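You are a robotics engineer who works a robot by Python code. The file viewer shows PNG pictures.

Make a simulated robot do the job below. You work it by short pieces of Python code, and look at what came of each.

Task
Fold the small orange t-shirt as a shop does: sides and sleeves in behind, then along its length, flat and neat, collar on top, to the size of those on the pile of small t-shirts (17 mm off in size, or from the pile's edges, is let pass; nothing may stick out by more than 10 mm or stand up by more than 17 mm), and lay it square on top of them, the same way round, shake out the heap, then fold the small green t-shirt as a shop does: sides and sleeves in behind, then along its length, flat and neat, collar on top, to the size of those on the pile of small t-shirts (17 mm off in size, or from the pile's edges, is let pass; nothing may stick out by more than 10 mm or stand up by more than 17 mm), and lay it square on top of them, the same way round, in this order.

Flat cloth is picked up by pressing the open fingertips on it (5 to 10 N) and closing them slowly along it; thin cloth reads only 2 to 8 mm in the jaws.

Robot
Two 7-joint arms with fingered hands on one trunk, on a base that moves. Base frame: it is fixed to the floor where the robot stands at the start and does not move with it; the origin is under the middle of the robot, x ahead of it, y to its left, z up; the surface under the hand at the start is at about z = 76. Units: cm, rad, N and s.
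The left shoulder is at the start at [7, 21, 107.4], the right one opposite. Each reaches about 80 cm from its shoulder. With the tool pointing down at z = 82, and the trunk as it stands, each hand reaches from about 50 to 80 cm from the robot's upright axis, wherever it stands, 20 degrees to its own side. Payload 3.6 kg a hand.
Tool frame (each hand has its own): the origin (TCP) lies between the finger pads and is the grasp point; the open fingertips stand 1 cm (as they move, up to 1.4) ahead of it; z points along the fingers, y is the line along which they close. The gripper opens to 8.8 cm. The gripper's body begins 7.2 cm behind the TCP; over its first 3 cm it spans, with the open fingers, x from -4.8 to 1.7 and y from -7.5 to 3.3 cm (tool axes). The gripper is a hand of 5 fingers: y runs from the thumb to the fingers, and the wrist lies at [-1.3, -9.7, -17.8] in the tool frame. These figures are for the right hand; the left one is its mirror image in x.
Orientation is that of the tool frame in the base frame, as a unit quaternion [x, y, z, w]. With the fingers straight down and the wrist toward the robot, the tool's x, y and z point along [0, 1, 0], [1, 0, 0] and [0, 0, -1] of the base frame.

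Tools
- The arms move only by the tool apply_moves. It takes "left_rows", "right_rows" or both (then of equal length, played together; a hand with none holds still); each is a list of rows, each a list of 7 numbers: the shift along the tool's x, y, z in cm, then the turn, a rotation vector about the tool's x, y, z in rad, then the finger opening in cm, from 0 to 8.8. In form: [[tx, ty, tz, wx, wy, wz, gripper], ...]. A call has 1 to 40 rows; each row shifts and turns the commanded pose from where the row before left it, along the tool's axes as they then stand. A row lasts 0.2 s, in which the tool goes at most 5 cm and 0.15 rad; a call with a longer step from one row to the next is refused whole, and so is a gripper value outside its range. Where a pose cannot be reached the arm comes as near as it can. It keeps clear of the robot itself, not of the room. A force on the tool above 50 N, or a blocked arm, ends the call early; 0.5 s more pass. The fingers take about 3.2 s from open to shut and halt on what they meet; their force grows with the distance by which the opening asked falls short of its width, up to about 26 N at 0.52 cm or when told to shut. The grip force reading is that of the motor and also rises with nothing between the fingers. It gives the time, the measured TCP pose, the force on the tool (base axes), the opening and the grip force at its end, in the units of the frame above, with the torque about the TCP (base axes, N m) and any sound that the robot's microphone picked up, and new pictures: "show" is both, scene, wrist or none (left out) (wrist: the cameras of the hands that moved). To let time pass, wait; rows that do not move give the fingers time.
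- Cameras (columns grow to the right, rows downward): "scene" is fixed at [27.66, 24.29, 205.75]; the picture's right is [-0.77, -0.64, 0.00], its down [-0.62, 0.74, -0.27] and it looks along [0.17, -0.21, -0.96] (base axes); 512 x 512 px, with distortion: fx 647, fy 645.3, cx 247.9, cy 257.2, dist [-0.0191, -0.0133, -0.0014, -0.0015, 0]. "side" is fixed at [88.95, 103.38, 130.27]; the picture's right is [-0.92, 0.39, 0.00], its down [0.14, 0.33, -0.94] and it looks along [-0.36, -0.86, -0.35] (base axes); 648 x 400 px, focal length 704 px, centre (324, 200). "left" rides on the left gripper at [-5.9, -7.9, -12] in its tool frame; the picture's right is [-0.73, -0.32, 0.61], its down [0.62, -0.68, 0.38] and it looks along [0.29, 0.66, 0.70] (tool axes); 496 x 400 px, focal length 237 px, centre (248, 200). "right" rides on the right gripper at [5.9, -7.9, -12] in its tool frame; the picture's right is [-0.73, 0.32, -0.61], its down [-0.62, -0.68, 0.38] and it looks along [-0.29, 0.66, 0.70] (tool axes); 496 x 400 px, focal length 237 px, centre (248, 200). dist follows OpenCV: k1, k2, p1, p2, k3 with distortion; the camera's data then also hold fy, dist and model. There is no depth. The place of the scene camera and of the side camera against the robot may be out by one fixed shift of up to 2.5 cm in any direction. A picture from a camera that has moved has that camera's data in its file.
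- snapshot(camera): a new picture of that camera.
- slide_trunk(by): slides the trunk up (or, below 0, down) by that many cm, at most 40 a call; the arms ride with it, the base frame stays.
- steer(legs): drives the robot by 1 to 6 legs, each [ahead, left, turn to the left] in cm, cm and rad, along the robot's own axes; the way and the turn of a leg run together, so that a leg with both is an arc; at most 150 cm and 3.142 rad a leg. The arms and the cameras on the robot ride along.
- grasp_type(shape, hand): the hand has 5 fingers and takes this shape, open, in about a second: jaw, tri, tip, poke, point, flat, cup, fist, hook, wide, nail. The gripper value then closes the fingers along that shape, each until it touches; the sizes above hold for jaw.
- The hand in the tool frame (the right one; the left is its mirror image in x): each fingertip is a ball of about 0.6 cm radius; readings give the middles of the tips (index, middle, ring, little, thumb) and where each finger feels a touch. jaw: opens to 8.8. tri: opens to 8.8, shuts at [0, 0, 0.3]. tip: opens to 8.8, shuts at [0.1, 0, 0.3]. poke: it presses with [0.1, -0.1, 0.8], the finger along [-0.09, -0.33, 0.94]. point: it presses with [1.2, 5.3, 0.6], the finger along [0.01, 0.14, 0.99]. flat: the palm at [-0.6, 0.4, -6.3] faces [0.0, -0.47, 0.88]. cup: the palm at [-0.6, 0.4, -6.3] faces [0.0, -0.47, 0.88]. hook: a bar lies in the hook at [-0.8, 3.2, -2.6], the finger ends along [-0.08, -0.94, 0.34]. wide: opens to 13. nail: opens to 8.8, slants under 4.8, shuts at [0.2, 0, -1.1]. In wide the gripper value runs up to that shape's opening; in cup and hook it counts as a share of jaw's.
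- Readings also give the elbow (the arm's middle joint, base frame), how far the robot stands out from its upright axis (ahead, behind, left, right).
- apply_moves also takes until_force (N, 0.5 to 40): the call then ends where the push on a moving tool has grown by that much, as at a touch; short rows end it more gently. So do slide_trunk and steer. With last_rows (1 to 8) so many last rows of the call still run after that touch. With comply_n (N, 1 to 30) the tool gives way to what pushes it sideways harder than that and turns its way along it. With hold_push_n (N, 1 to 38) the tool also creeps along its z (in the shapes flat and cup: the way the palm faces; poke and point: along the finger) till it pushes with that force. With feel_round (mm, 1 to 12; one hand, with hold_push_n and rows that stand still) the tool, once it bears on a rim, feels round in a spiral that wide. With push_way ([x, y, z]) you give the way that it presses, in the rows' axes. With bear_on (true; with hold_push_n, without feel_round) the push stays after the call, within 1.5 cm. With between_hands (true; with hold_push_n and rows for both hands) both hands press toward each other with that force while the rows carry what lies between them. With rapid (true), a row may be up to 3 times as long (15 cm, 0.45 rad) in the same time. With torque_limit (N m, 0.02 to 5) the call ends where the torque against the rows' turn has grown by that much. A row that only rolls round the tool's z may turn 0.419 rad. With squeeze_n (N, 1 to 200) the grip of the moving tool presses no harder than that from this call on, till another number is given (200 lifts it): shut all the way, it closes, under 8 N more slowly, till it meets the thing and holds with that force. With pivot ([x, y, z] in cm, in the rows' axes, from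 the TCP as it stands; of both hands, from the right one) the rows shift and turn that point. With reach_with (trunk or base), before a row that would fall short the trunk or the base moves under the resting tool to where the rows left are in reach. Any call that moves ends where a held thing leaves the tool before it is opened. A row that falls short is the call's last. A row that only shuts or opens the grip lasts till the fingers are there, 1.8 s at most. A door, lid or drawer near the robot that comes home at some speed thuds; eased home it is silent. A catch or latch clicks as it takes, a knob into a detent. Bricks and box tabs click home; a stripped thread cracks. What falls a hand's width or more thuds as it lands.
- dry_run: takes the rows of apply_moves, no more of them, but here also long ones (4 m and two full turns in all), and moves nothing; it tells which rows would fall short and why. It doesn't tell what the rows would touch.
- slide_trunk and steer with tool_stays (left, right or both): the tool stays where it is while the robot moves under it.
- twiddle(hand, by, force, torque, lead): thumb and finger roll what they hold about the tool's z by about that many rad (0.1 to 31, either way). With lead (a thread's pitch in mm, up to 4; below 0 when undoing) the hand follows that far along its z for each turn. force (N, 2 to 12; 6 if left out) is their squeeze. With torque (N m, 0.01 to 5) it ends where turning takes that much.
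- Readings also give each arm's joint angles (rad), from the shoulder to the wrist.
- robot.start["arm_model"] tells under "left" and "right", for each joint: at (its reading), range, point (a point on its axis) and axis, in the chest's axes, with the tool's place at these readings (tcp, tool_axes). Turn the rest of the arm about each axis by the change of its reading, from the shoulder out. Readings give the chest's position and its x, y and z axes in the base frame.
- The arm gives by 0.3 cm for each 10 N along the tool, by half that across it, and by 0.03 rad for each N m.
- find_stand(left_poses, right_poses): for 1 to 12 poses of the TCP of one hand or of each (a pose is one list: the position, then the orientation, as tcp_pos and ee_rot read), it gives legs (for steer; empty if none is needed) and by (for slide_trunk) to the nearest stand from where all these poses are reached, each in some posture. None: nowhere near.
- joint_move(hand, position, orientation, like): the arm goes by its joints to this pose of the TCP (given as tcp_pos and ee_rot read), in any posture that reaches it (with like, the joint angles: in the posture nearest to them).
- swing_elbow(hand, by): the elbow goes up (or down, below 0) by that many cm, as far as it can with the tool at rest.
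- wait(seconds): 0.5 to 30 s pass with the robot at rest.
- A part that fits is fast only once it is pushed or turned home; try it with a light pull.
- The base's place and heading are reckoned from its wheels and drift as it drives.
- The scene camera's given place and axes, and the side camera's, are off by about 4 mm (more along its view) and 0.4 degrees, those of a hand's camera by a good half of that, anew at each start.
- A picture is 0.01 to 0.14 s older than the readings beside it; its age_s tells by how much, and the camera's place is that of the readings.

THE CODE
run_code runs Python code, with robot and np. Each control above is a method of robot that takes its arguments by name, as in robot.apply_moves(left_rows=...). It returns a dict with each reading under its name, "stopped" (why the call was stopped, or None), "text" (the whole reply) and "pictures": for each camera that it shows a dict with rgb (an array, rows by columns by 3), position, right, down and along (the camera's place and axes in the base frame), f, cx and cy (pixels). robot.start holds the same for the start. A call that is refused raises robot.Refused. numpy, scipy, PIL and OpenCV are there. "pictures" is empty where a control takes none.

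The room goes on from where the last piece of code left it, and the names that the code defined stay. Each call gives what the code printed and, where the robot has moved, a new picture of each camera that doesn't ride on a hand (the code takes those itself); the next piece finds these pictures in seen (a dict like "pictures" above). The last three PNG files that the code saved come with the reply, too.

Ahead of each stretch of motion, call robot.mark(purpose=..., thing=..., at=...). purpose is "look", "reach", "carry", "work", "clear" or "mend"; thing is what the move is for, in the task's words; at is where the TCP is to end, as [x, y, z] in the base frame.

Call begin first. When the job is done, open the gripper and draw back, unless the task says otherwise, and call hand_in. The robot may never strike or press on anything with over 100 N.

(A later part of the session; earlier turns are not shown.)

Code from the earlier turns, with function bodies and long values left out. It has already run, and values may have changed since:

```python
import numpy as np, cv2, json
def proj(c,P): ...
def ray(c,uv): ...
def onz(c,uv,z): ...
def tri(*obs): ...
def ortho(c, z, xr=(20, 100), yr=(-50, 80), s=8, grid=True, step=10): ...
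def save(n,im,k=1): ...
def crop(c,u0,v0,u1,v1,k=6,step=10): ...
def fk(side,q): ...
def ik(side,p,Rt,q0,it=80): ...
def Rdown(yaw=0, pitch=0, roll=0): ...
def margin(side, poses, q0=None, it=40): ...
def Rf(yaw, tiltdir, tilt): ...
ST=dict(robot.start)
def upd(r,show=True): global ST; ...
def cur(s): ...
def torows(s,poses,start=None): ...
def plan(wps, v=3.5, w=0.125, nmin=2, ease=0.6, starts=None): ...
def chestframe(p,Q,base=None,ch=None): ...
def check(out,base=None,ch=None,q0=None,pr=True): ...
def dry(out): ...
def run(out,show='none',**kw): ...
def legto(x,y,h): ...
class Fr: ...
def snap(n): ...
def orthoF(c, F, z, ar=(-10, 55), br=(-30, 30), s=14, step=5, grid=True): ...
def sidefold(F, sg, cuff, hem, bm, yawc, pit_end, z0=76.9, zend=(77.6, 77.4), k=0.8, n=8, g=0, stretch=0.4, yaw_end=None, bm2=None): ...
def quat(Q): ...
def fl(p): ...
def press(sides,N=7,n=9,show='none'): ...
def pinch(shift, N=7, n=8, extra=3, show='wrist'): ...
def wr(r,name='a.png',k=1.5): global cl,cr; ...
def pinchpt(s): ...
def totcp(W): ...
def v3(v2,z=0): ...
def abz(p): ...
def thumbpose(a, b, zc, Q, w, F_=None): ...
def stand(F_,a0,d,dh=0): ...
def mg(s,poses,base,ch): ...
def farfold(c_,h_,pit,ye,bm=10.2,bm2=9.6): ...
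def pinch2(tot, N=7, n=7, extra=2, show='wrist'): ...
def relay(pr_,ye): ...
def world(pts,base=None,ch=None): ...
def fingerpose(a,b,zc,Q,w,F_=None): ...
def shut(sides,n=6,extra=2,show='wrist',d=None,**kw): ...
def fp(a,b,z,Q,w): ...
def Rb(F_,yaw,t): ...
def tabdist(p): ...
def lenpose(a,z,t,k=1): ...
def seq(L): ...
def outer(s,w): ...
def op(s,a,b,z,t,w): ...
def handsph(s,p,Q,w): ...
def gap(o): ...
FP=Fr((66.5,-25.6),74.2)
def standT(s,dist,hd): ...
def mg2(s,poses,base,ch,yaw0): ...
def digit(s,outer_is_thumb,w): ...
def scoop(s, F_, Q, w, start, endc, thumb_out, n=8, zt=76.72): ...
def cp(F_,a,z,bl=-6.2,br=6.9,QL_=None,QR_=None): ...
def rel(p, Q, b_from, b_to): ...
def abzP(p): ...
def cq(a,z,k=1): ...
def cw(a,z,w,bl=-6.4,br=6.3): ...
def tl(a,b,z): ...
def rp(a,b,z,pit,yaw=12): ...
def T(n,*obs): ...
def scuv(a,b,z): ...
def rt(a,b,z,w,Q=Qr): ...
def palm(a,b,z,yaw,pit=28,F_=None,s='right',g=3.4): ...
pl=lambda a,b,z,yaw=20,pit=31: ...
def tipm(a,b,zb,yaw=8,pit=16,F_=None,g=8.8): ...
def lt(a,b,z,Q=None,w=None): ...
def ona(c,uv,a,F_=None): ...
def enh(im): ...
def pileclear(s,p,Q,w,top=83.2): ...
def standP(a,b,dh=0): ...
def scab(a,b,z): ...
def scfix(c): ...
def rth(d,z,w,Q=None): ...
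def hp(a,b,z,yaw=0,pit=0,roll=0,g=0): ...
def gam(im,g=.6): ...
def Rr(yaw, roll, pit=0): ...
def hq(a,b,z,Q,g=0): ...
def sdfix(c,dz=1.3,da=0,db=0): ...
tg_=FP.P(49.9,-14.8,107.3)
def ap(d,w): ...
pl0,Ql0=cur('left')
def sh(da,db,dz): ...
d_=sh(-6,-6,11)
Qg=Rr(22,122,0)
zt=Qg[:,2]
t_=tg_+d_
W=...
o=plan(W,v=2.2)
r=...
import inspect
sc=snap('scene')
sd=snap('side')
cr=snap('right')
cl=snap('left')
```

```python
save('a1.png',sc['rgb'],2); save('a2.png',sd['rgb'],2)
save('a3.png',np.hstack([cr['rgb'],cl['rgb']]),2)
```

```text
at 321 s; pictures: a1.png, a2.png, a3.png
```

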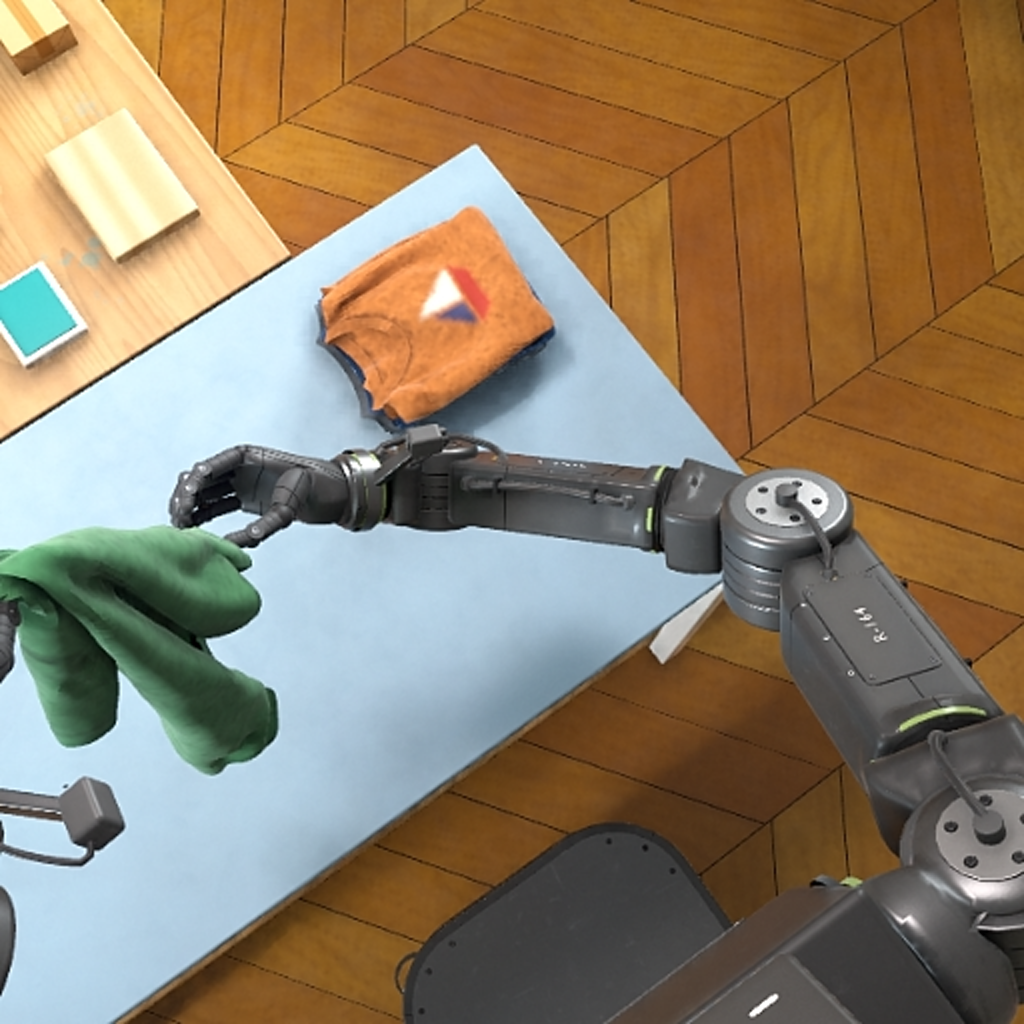

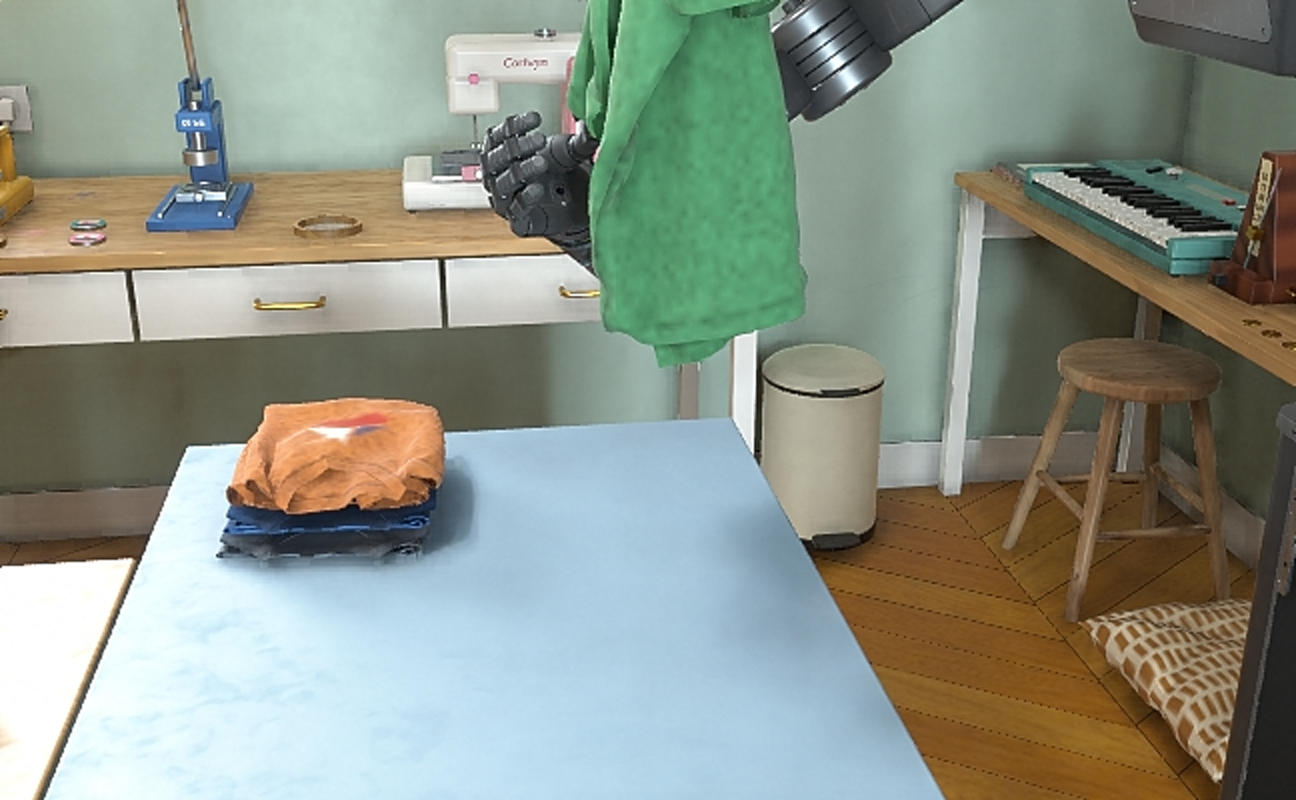

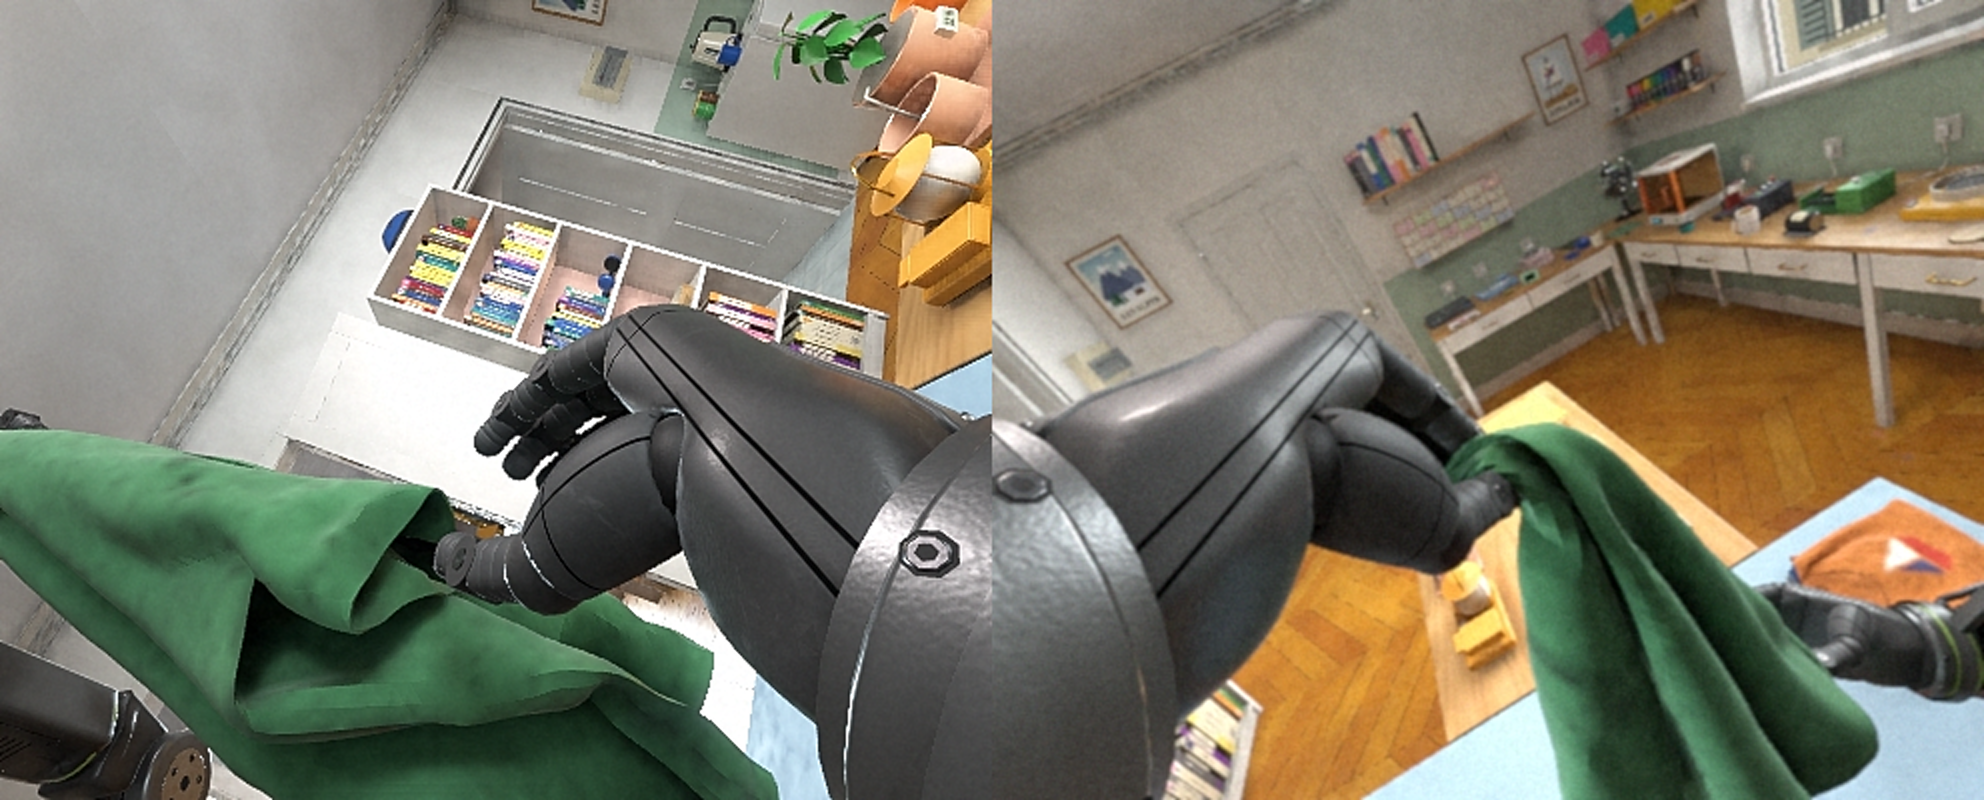

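```python
print(ST['right_fingertips'])
tips=np.array(ST['right_fingertips'],float)
print([abzP(t).round(2) for t in tips])
def mark(im,uvs,u0,v0,k,col=(255,0,255)):
    for uv in uvs:
        cv2.circle(im,(int((uv[0]-u0+.5)*k),int((uv[1]-v0+.5)*k)),4,col,-1)
    return im
S=scfix(sc); D=sdfix(sd,1.3,0,-.3)
a=crop(gam(sc['rgb'],.7) if False else sc,60,210,170,330,k=8); mark(a,proj(S,tips),60,210,8); save('a1.png',a)
a=crop(sd,230,0,340,130,k=8); mark(a,proj(D,tips),230,0,8); save('a2.png',a)
a=crop(cr,100,180,330,380,k=5); mark(a,proj(cr,tips),100,180,5); save('a3.png',a)
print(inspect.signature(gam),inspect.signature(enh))
```

```text
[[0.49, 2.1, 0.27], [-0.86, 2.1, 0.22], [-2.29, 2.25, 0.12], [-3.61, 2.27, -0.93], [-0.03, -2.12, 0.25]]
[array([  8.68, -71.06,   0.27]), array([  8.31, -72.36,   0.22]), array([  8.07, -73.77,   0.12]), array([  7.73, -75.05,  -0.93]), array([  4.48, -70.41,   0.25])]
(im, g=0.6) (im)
at 321 s; pictures: a1.png, a2.png, a3.png
```

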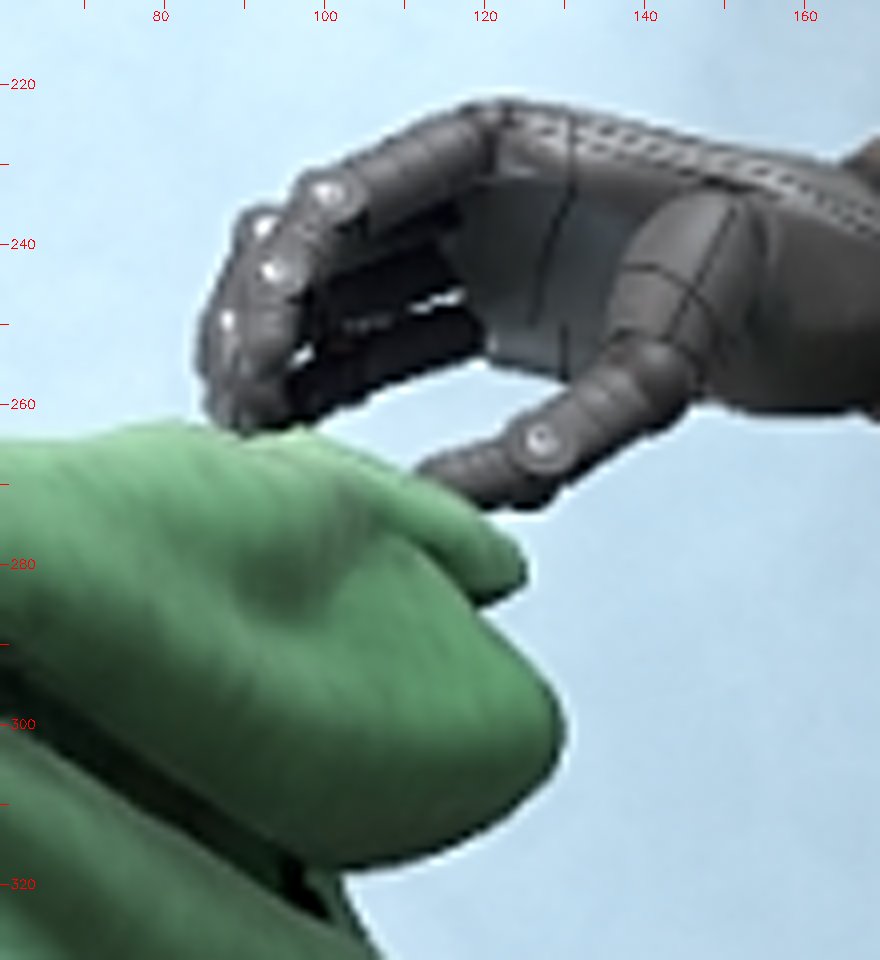

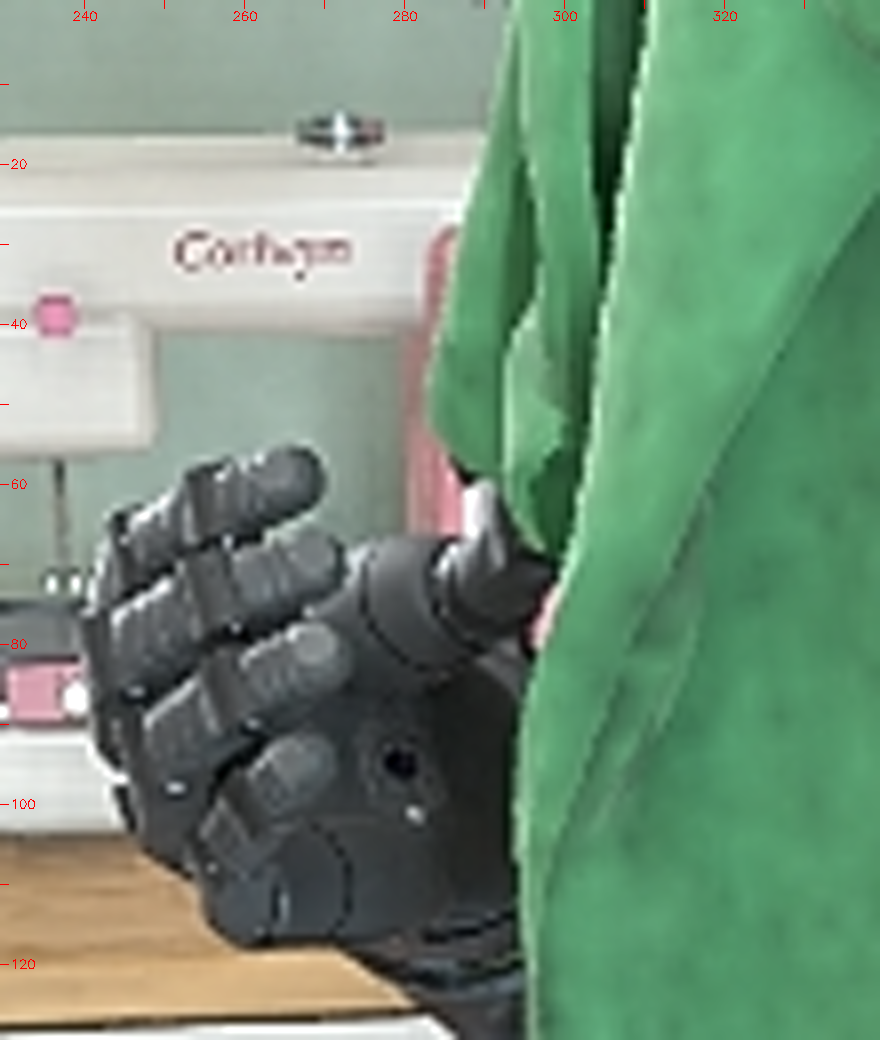

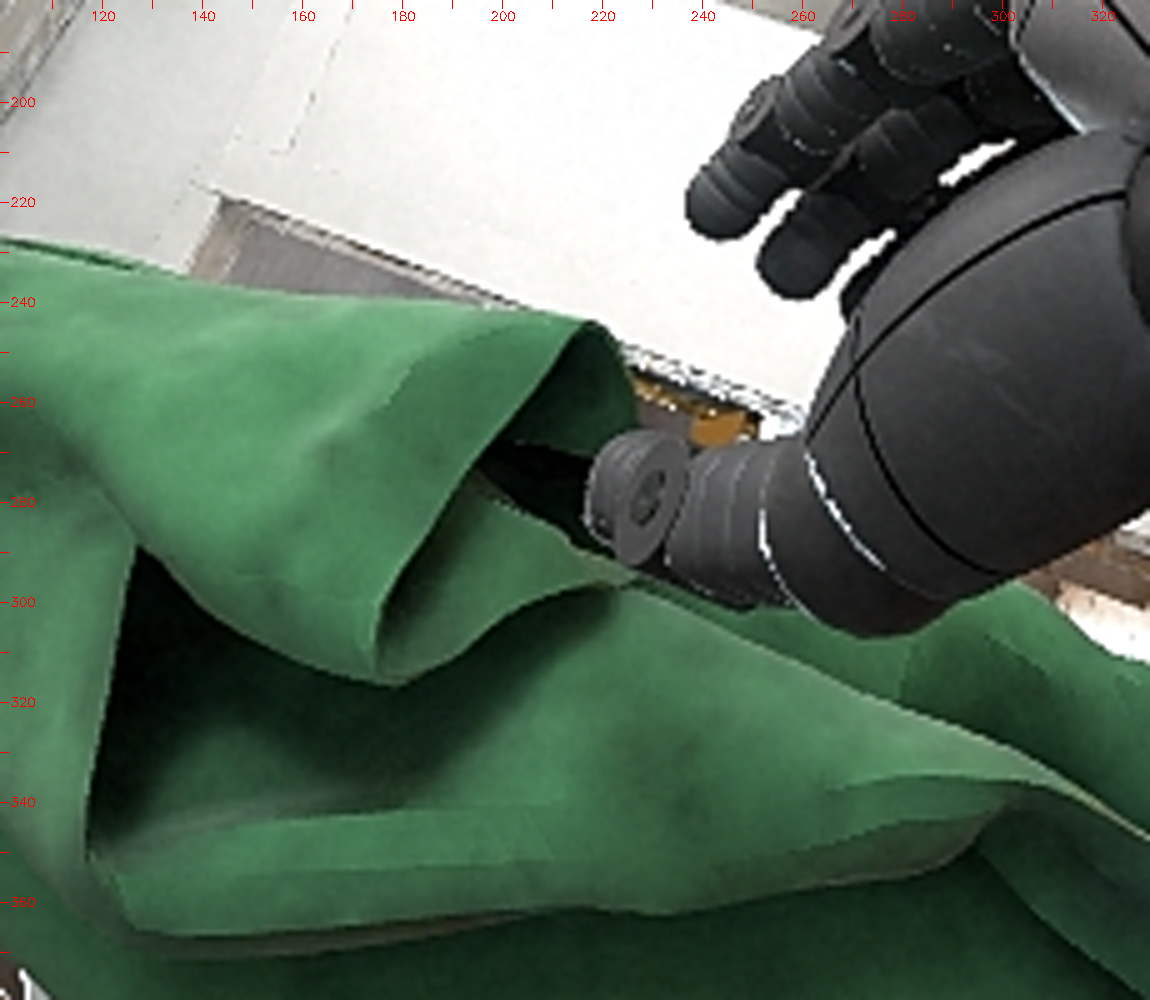

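```python
def tipsW(s):
    p,Q=cur(s); return p+np.array(ST[s+'_fingertips'],float)@Q.T
tw=tipsW('right'); print([abzP(t).round(2) for t in tw])
print('scene',proj(S,tw).round(1)); print('side',proj(D,tw).round(1)); print('cr',proj(cr,tw).round(1))
ap=T('apex',(cr,(218,244)),(D,(283,50)))
lo=T('low',(cr,(176,315)),(S,(125,281)))
for nm,P in (('ap',ap),('lo',lo)): print(nm,proj(S,P).round(1),proj(D,P).round(1),proj(cr,P).round(1),proj(cl,P).round(1))
# side ray of Ct1 into other cameras
for a_ in (42,43,44,45,46,47):
    P=ona(D,(298,68),a_); print(a_,abzP(P).round(1),proj(cr,P).round(0),proj(S,P).round(0), (cur('right')[1].T@(P-cur('right')[0])).round(1))
for nm,P in (('ap',ap),('lo',lo)): print(nm,(cur('right')[1].T@(P-cur('right')[0])).round(1))
p,Q=cur('right'); print('axes in FP',[np.r_[Q[:2,i]@FP.a[:2],Q[:2,i]@FP.b[:2],Q[2,i]].round(2) for i in range(3)])
a=crop(gam(cr['rgb'],.55),150,220,290,340,k=8); save('a3.png',a)
a=crop(gam(cl['rgb'],.6),330,260,470,400,k=7); save('a2.png',a)
```

```text
[array([ 41.06, -17.3 , 116.48]), array([ 41.69, -17.55, 115.31]), array([ 42.38, -17.67, 114.04]), array([ 42.21, -17.58, 112.37]), array([ 39.75, -21.32, 116.03])]
scene [[ 88.2 253.6]
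 [ 87.2 259.5]
 [ 85.7 265. ]
 [ 89.  266.8]
 [111.2 271.6]]
side [[264.2  61.6]
 [266.7  71.8]
 [268.2  82.8]
 [267.8  95.8]
 [295.3  62.7]]
cr [[245.9 217.6]
 [260.  228.6]
 [275.2 238. ]
 [297.8 244.4]
 [229.1 274.6]]
apex [ 42.77 -19.53 118.03] [0.12 0.12]
low [ 38.79 -24.18 117.81] [0.01 0.01]
ap [ 83.1 269.7] [282.6  50.9] [216.3 244.1] [368.5 324.4]
lo [125.1 281.1] [316.6  47.1] [176.  314.8] [427.7 341.4]
42 [ -2.7 -24.7 115.8] [ -487604. -1820400.] [361. 138.] [ 20.1 -20.9 -32.2]
43 [ -2.3 -23.8 115.9] [ -450634. -1998789.] [356. 134.] [ 20.2 -19.9 -32.1]
44 [ -2.  -22.8 116.1] [ -413665. -2177178.] [351. 130.] [ 20.4 -18.9 -32.1]
45 [ -1.6 -21.9 116.3] [ -376695. -2355567.] [345. 126.] [ 20.6 -17.9 -32. ]
46 [ -1.3 -20.9 116.5] [ -339726. -2533956.] [340. 122.] [ 20.7 -16.9 -31.9]
47 [ -0.9 -20.  116.6] [ -302756. -2712345.] [334. 118.] [ 20.9 -15.9 -31.8]
ap [0.5 0.7 3.1]
lo [ 1.4 -5.1  1.3]
axes in FP [array([-0.5 ,  0.2 ,  0.85]), array([ 0.37,  0.93, -0.  ]), array([ 0.79, -0.31,  0.53])]
at 321 s; pictures: a3.png, a2.png
```

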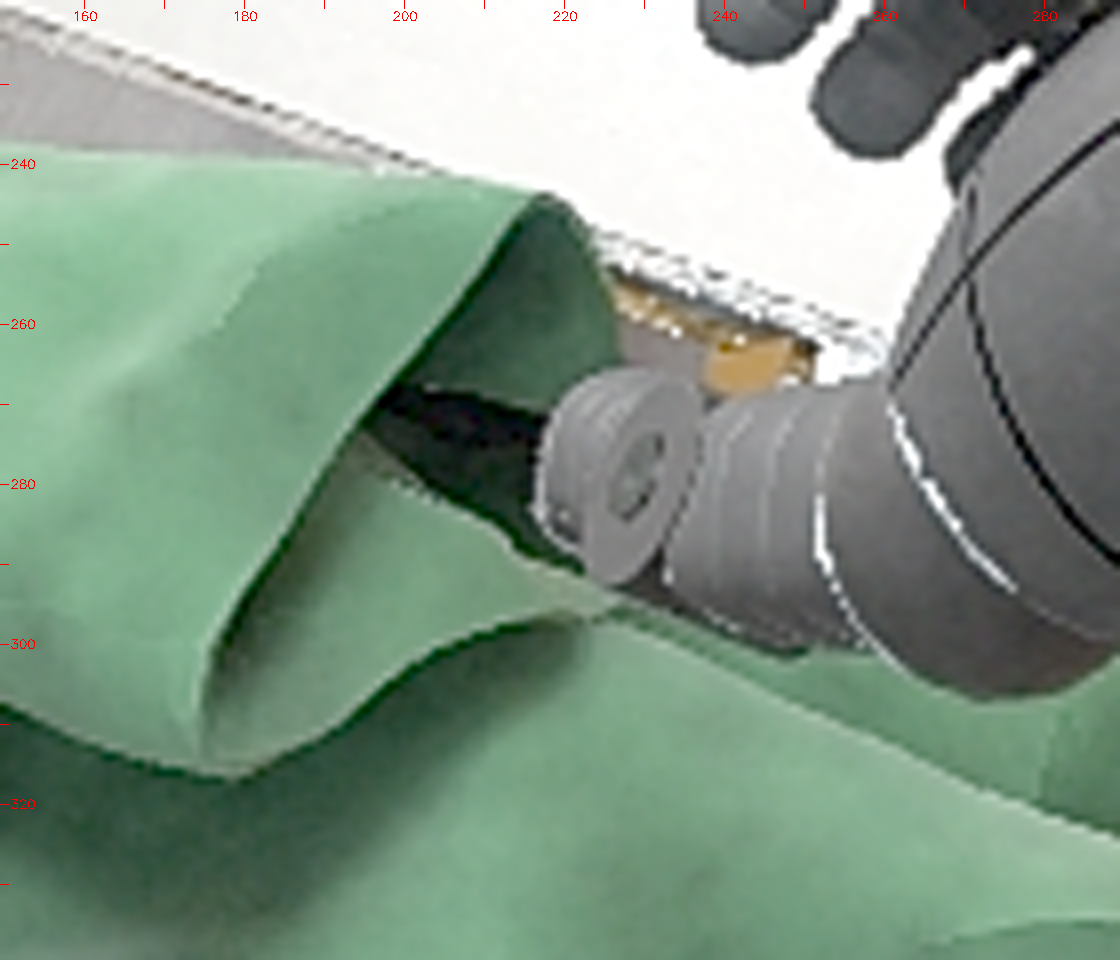

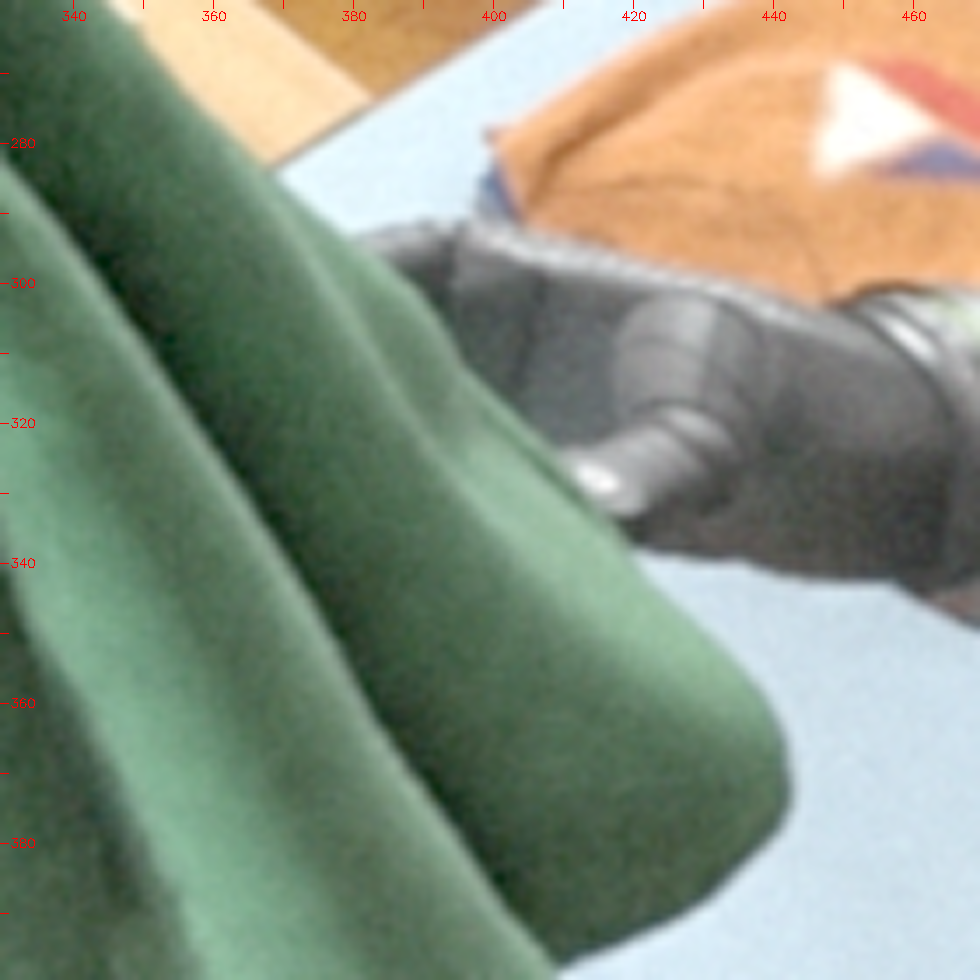

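```python
def onaP(c,uv,a):
    o,d=ray(c,uv); ao=FP.ab(o)[0]; da=d[:2]@FP.a[:2]; return o+d*(a-ao)/da
p,Q=cur('right')
for uv in ((298,68),(292,60),(299,52),(293,42)):
  print(uv)
  for a_ in (42,43,44,45,46,47,48):
    P=onaP(D,uv,a_); print('  ',a_,abzP(P).round(1),proj(cr,P).round(0),proj(S,P).round(0),'tool',(Q.T@(P-p)).round(1),'dL %.1f'%np.linalg.norm(P-cur('left')[0]))
a=crop(gam(sd['rgb'],.8),270,0,330,100,k=11); save('a2.png',a)
```

```text
(298, 68)
   42 [ 42.  -21.5 115.8] [235. 280.] [ 99. 282.] tool [-1.4 -1.4  1.9] dL 27.3
   43 [ 43.  -21.4 115.9] [234. 279.] [ 92. 285.] tool [-1.7 -1.   2.8] dL 26.9
   44 [ 44.  -21.3 116.1] [233. 277.] [ 85. 288.] tool [-2.1 -0.5  3.6] dL 26.5
   45 [ 45.  -21.2 116.3] [232. 276.] [ 79. 291.] tool [-2.4 -0.1  4.5] dL 26.1
   46 [ 46.  -21.1 116.5] [231. 275.] [ 72. 294.] tool [-2.7  0.4  5.3] dL 25.7
   47 [ 47.  -21.  116.6] [230. 274.] [ 65. 297.] tool [-3.   0.8  6.2] dL 25.4
   48 [ 48.  -20.9 116.8] [229. 273.] [ 58. 300.] tool [-3.4  1.3  7. ] dL 25.2
(292, 60)
   42 [ 42.  -20.7 116.8] [225. 265.] [ 94. 276.] tool [-0.4 -0.7  2.2] dL 26.5
   43 [ 43.  -20.7 116.9] [224. 264.] [ 88. 279.] tool [-0.7 -0.3  3.1] dL 26.0
   44 [ 44.  -20.6 117.1] [224. 264.] [ 81. 282.] tool [-1.1  0.1  3.9] dL 25.6
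   45 [ 45.  -20.5 117.3] [224. 263.] [ 74. 285.] tool [-1.4  0.6  4.8] dL 25.3
   46 [ 46.  -20.4 117.4] [223. 263.] [ 68. 288.] tool [-1.8  1.   5.6] dL 24.9
   47 [ 47.  -20.3 117.6] [223. 263.] [ 61. 292.] tool [-2.1  1.5  6.5] dL 24.6
   48 [ 48.  -20.3 117.8] [223. 262.] [ 54. 295.] tool [-2.4  1.9  7.3] dL 24.4
(299, 52)
   42 [ 42.  -21.6 117.7] [207. 272.] [ 96. 279.] tool [ 0.2 -1.6  3. ] dL 25.4
   43 [ 43.  -21.5 117.9] [208. 271.] [ 89. 282.] tool [-0.1 -1.1  3.9] dL 25.0
   44 [ 44.  -21.4 118. ] [208. 270.] [ 83. 285.] tool [-0.5 -0.7  4.7] dL 24.6
   45 [ 45.  -21.4 118.2] [209. 269.] [ 76. 289.] tool [-0.8 -0.2  5.6] dL 24.2
   46 [ 46.  -21.3 118.4] [210. 269.] [ 69. 292.] tool [-1.1  0.2  6.4] dL 23.9
   47 [ 47.  -21.2 118.5] [210. 268.] [ 62. 295.] tool [-1.5  0.7  7.2] dL 23.6
   48 [ 48.  -21.1 118.7] [210. 268.] [ 55. 298.] tool [-1.8  1.1  8.1] dL 23.3
(293, 42)
   42 [ 42.  -20.9 119. ] [195. 256.] [ 91. 273.] tool [ 1.4 -0.9  3.5] dL 24.4
   43 [ 43.  -20.8 119.1] [197. 256.] [ 85. 276.] tool [ 1.1 -0.5  4.3] dL 24.0
   44 [ 44.  -20.7 119.3] [198. 256.] [ 78. 279.] tool [ 0.7 -0.   5.1] dL 23.6
   45 [ 45.  -20.7 119.4] [199. 256.] [ 71. 283.] tool [0.4 0.4 6. ] dL 23.2
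   46 [ 46.  -20.6 119.5] [200. 256.] [ 64. 286.] tool [-0.   0.9  6.8] dL 22.9
   47 [ 47.  -20.5 119.7] [201. 256.] [ 57. 289.] tool [-0.4  1.3  7.6] dL 22.6
   48 [ 48.  -20.4 119.8] [202. 256.] [ 50. 292.] tool [-0.7  1.8  8.5] dL 22.4
at 321 s; pictures: a2.png
```

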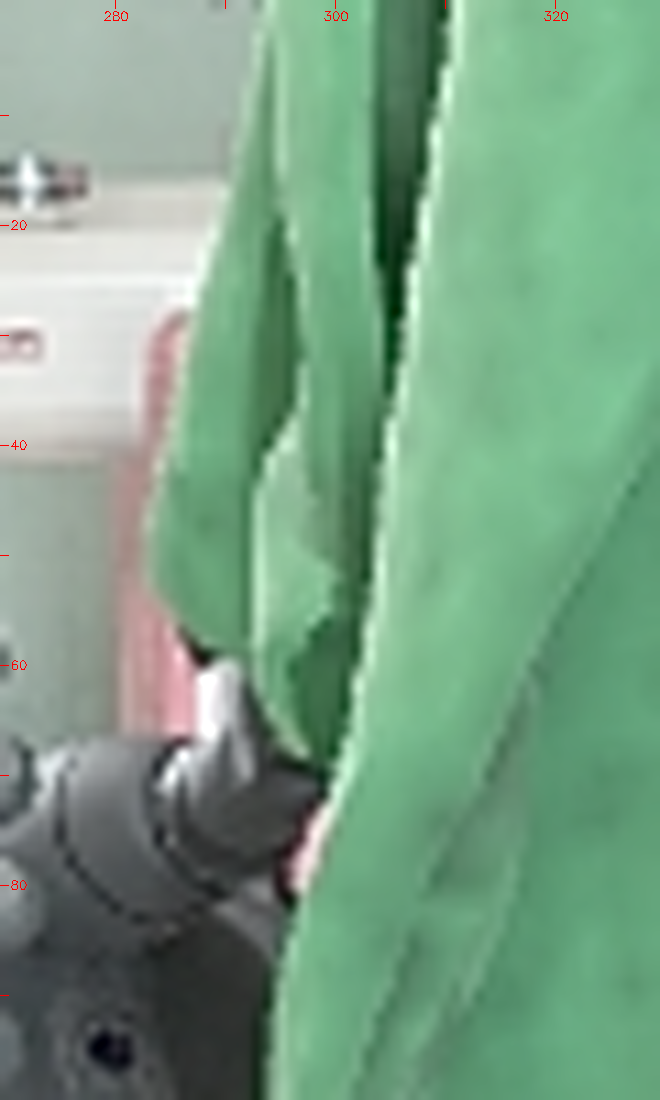

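```python
p,Q=cur('right')
e=p+sh(3.7,-.3,3.0)
robot.mark(purpose='reach',thing='small green t-shirt',at=fl(e))
o=plan({'right':[(p+sh(2.4,-.05,.9),Q,3.0),(e,Q,3.0)]},v=1.2)
r=run(o,show='none')
sc=snap('scene'); sd=snap('side'); cr=snap('right'); S=scfix(sc); D=sdfix(sd,1.3,0,-.3)
save('a1.png',crop(sc,40,210,150,330,k=7)); save('a2.png',crop(sd,240,0,340,110,k=8)); save('a3.png',crop(gam(cr['rgb'],.7),120,170,330,360,k=5))
```

```text
t=323.0 stopped=None base=[3.92, 29.35, -0.271] chest=[4.39, 29.42, 134.88]
  left [55.62, 29.68, 141.48] F [0.9, -0.3, 1.7] w 0.57 gf 25.8 q [ 1.92  1.09 -1.31  2.19  1.23 -1.12  1.22]
  right [59.58, 22.17, 118.89] F [-1.7, 3.2, -2.3] w 2.96 gf 0.1 q [ 0.89  0.33 -1.3   1.18  0.45  0.76  2.49]
at 323 s; pictures: scene, side, a1.png, a2.png, a3.png
```

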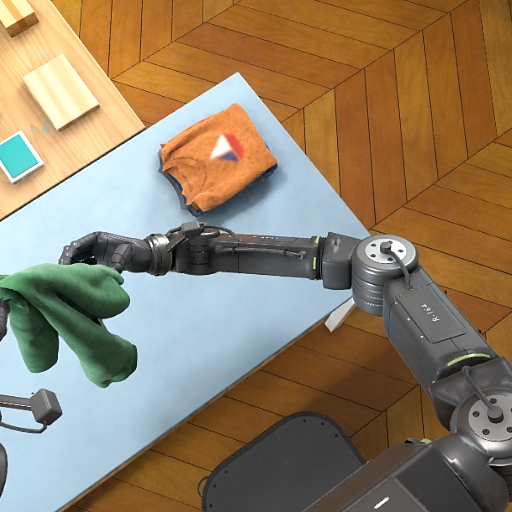

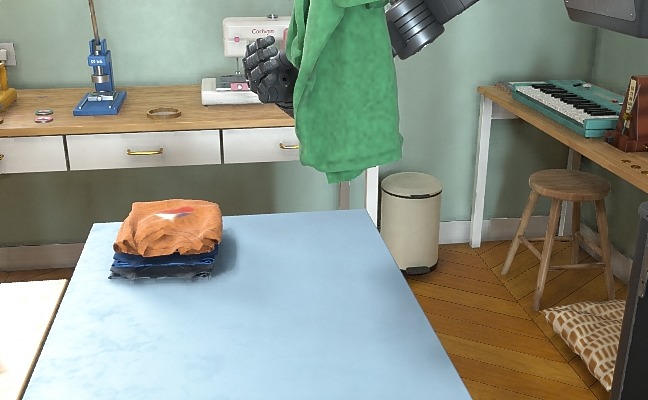

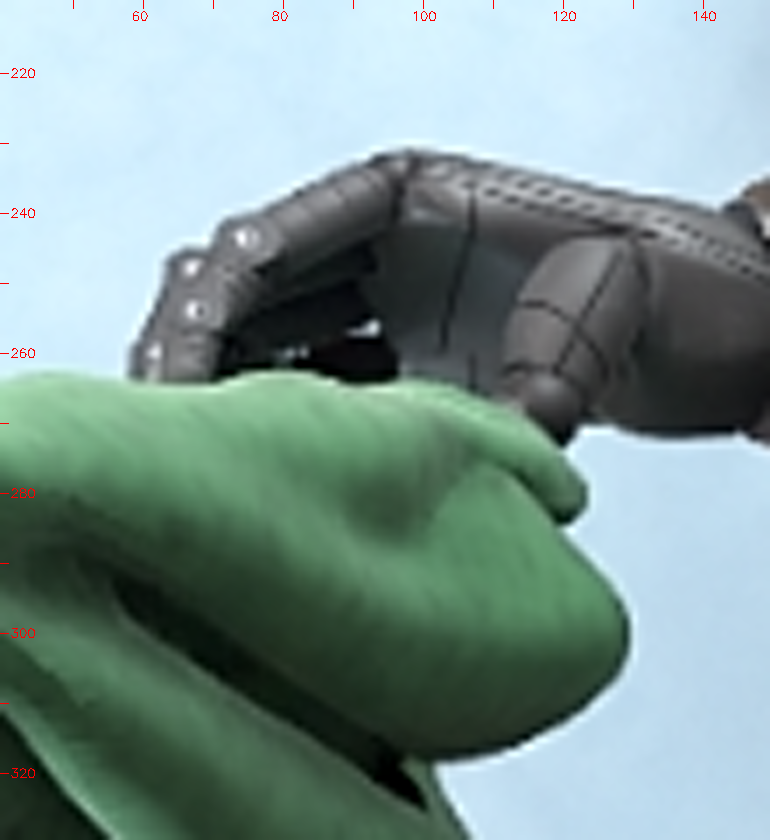

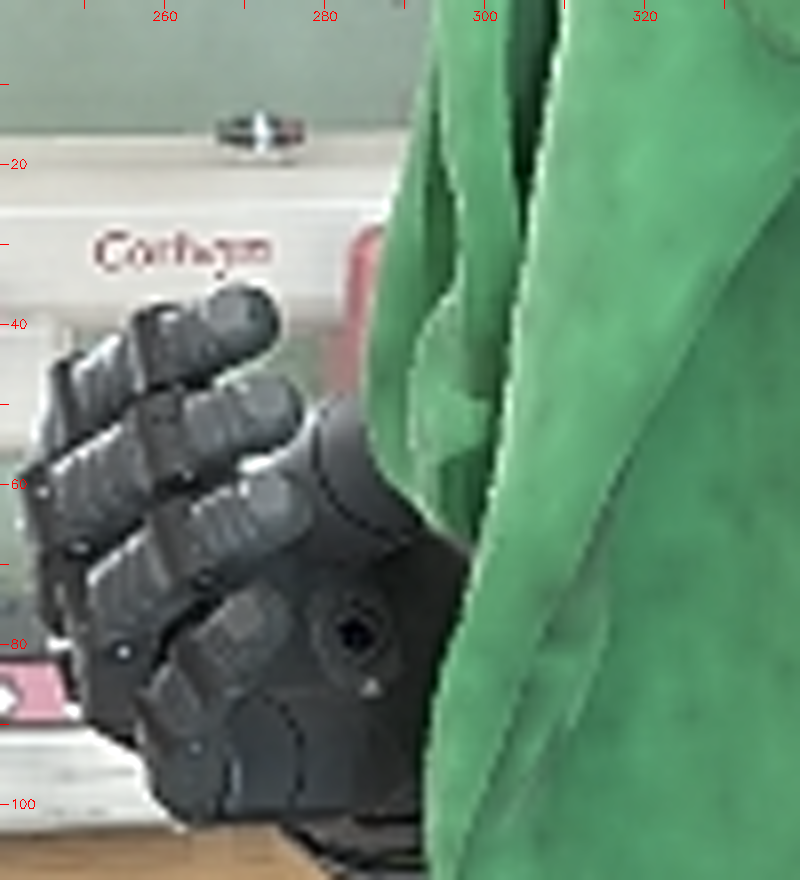

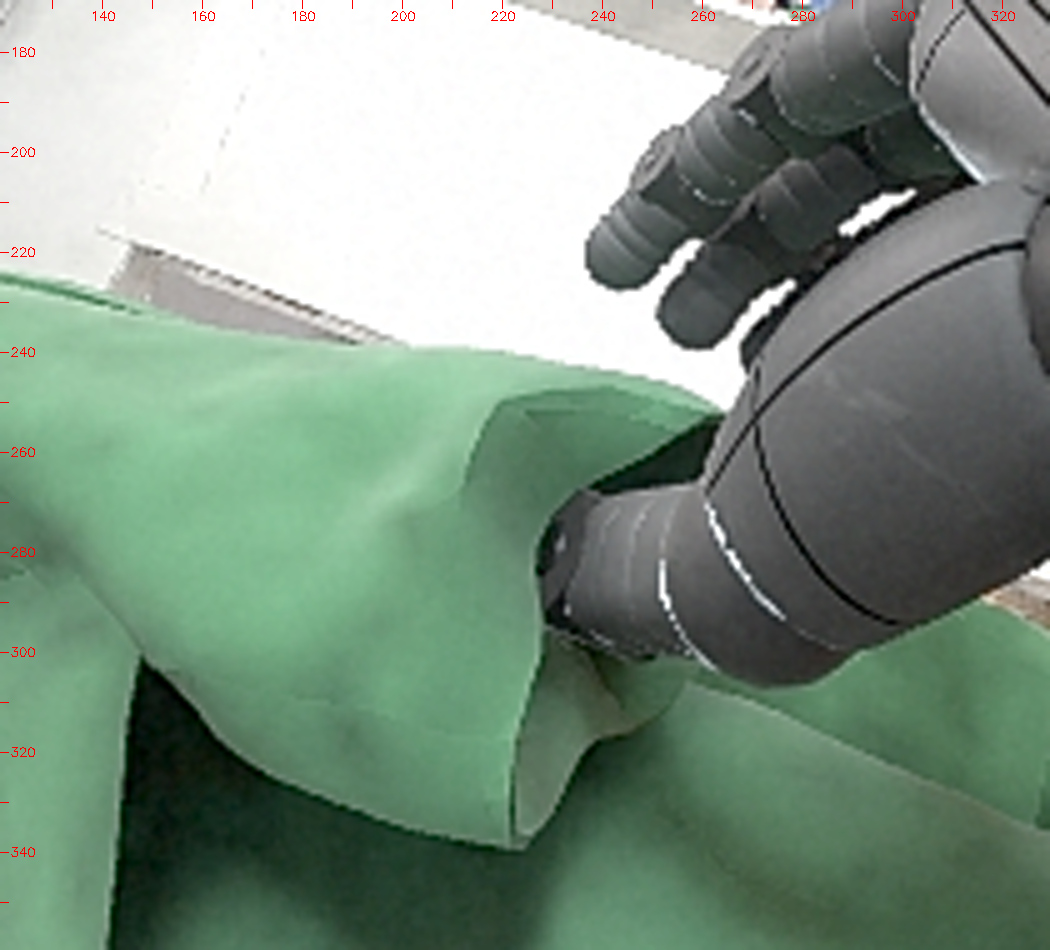

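```python
r=shut(['right'],n=6,extra=3,show='none',d={'right':sh(.5,-.8,0)})
sc=snap('scene'); sd=snap('side'); cr=snap('right'); S=scfix(sc); D=sdfix(sd,1.3,0,-.3)
save('a2.png',crop(sd,240,0,340,110,k=7)); save('a3.png',crop(gam(cr['rgb'],.7),120,170,330,360,k=5))
print(abzP(cur('right')[0]), ST.get('right_touch'))
```

```text
t=325.4 stopped=None base=[3.92, 29.35, -0.271] chest=[4.39, 29.42, 134.88]
  left [55.62, 29.68, 141.48] F [0.8, -0.2, 1.7] w 0.57 gf 26.0 q [ 1.92  1.09 -1.31  2.19  1.23 -1.12  1.22]
  right [58.99, 22.84, 118.92] F [-1.0, 3.5, -1.9] w 0.0 gf 25.8 q [ 0.87  0.33 -1.29  1.22  0.45  0.73  2.47]
[ 44.57 -20.42 118.92] [None, None, None, None, [0.31, -4.79, 0.84]]
at 326 s; pictures: scene, side, a2.png, a3.png
```

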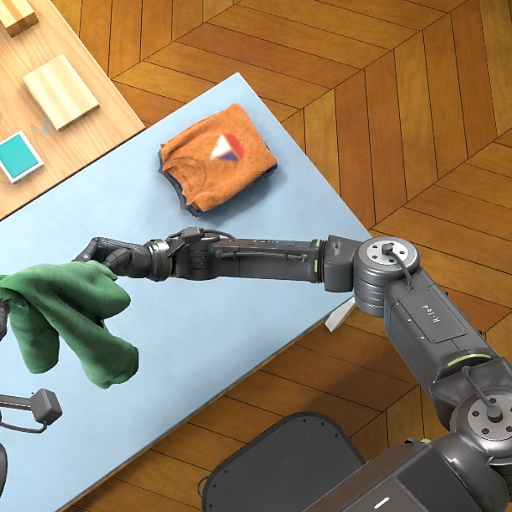

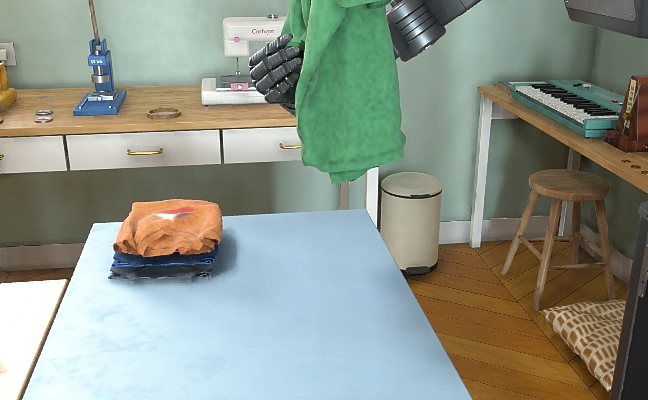

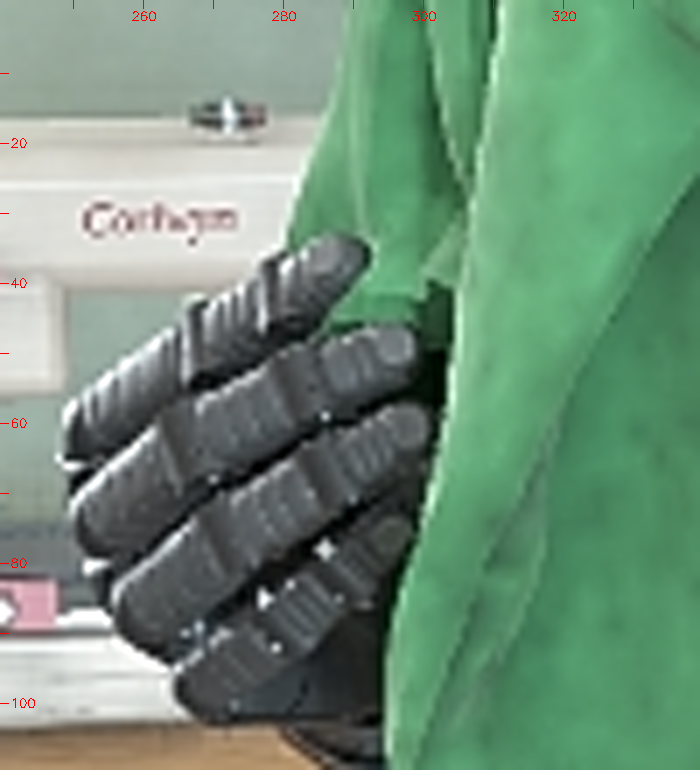

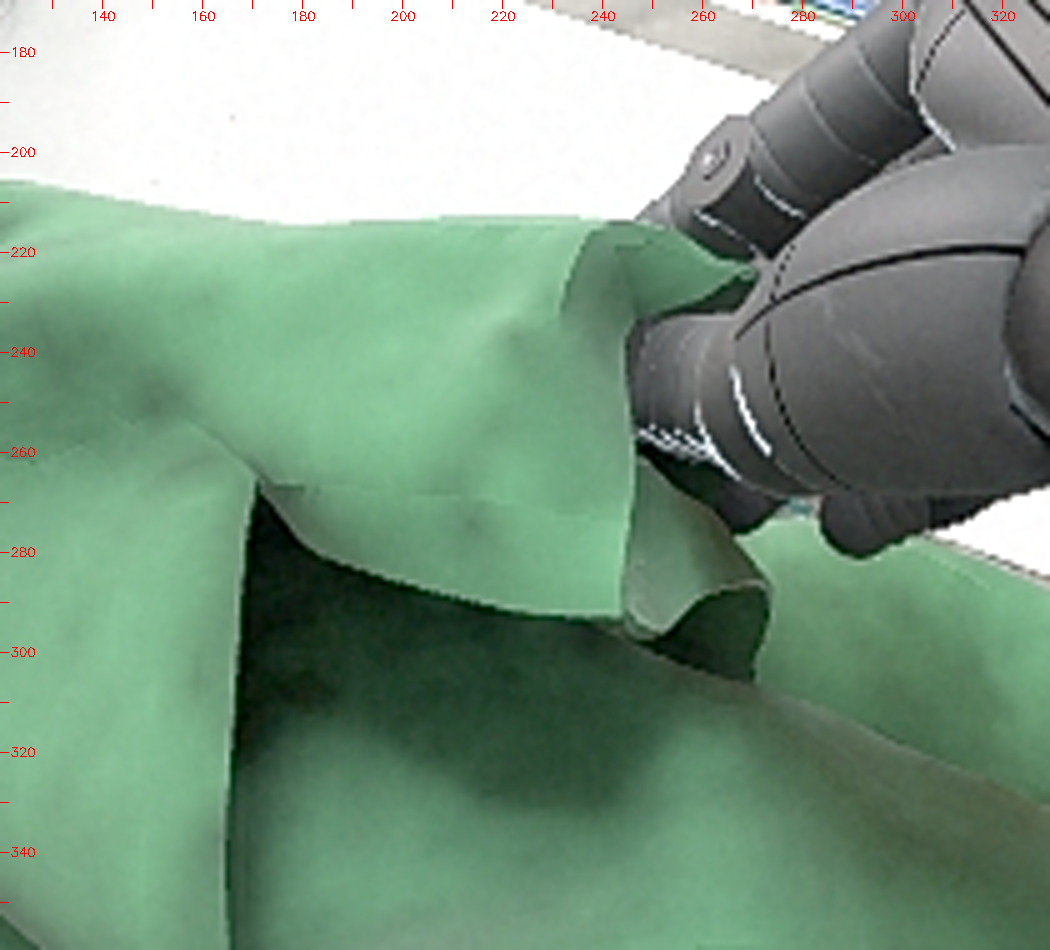

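```python
pl_,QL=cur('left'); pr,QR=cur('right')
print(abzP(pl_),abzP(pr))
W={'left':[(FP.P(50.2,-24.5,138),FP.R(-5,25,-20),0)],
   'right':[(FP.P(37.5,-20.6,118.3),Rr(19,100,0),0)]}
o=plan(W,v=2.0); dry(o); print(gap(o).min())
robot.mark(purpose='work',thing='small green t-shirt',at=fl(W['right'][-1][0]))
r=run(o)
sc=snap('scene'); sd=snap('side'); cr=snap('right'); S=scfix(sc); D=sdfix(sd,1.3,0,-.3)
save('a3.png',crop(gam(cr['rgb'],.7),60,130,360,400,k=4))
```

```text
[ 50.23 -25.52 141.48] [ 44.57 -20.42 118.92]
every row is in reach
left fingertips at the last pose, as now bent (base frame): [[57.7, 28.8, 138.3], [57.9, 29.8, 137.8], [58.1, 31.1, 137.4], [58.5, 32.5, 138.0], [56.6, 29.2, 138.2]]
right fingertips at the last pose, as now bent (base frame): [[57.2, 16.4, 119.0], [56.7, 16.5, 117.4], [56.6, 16.6, 116.1], [56.9, 15.7, 114.6], [56.8, 16.4, 118.4]]
21.098606700075454
t=327.5 stopped=None base=[3.92, 29.35, -0.271] chest=[4.37, 29.37, 134.89]
  left [56.59, 29.35, 137.99] F [0.4, 0.1, 1.6] w 0.57 gf 26.3 q [ 1.86  1.11 -1.38  2.23  1.12 -1.04  1.26]
  right [56.85, 16.05, 118.31] F [-1.3, 3.4, -0.4] w 0.0 gf 26.2 q [ 1.03  0.65 -1.43  1.47  0.3   0.55  2.51]
at 328 s; pictures: scene, side, a3.png
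```

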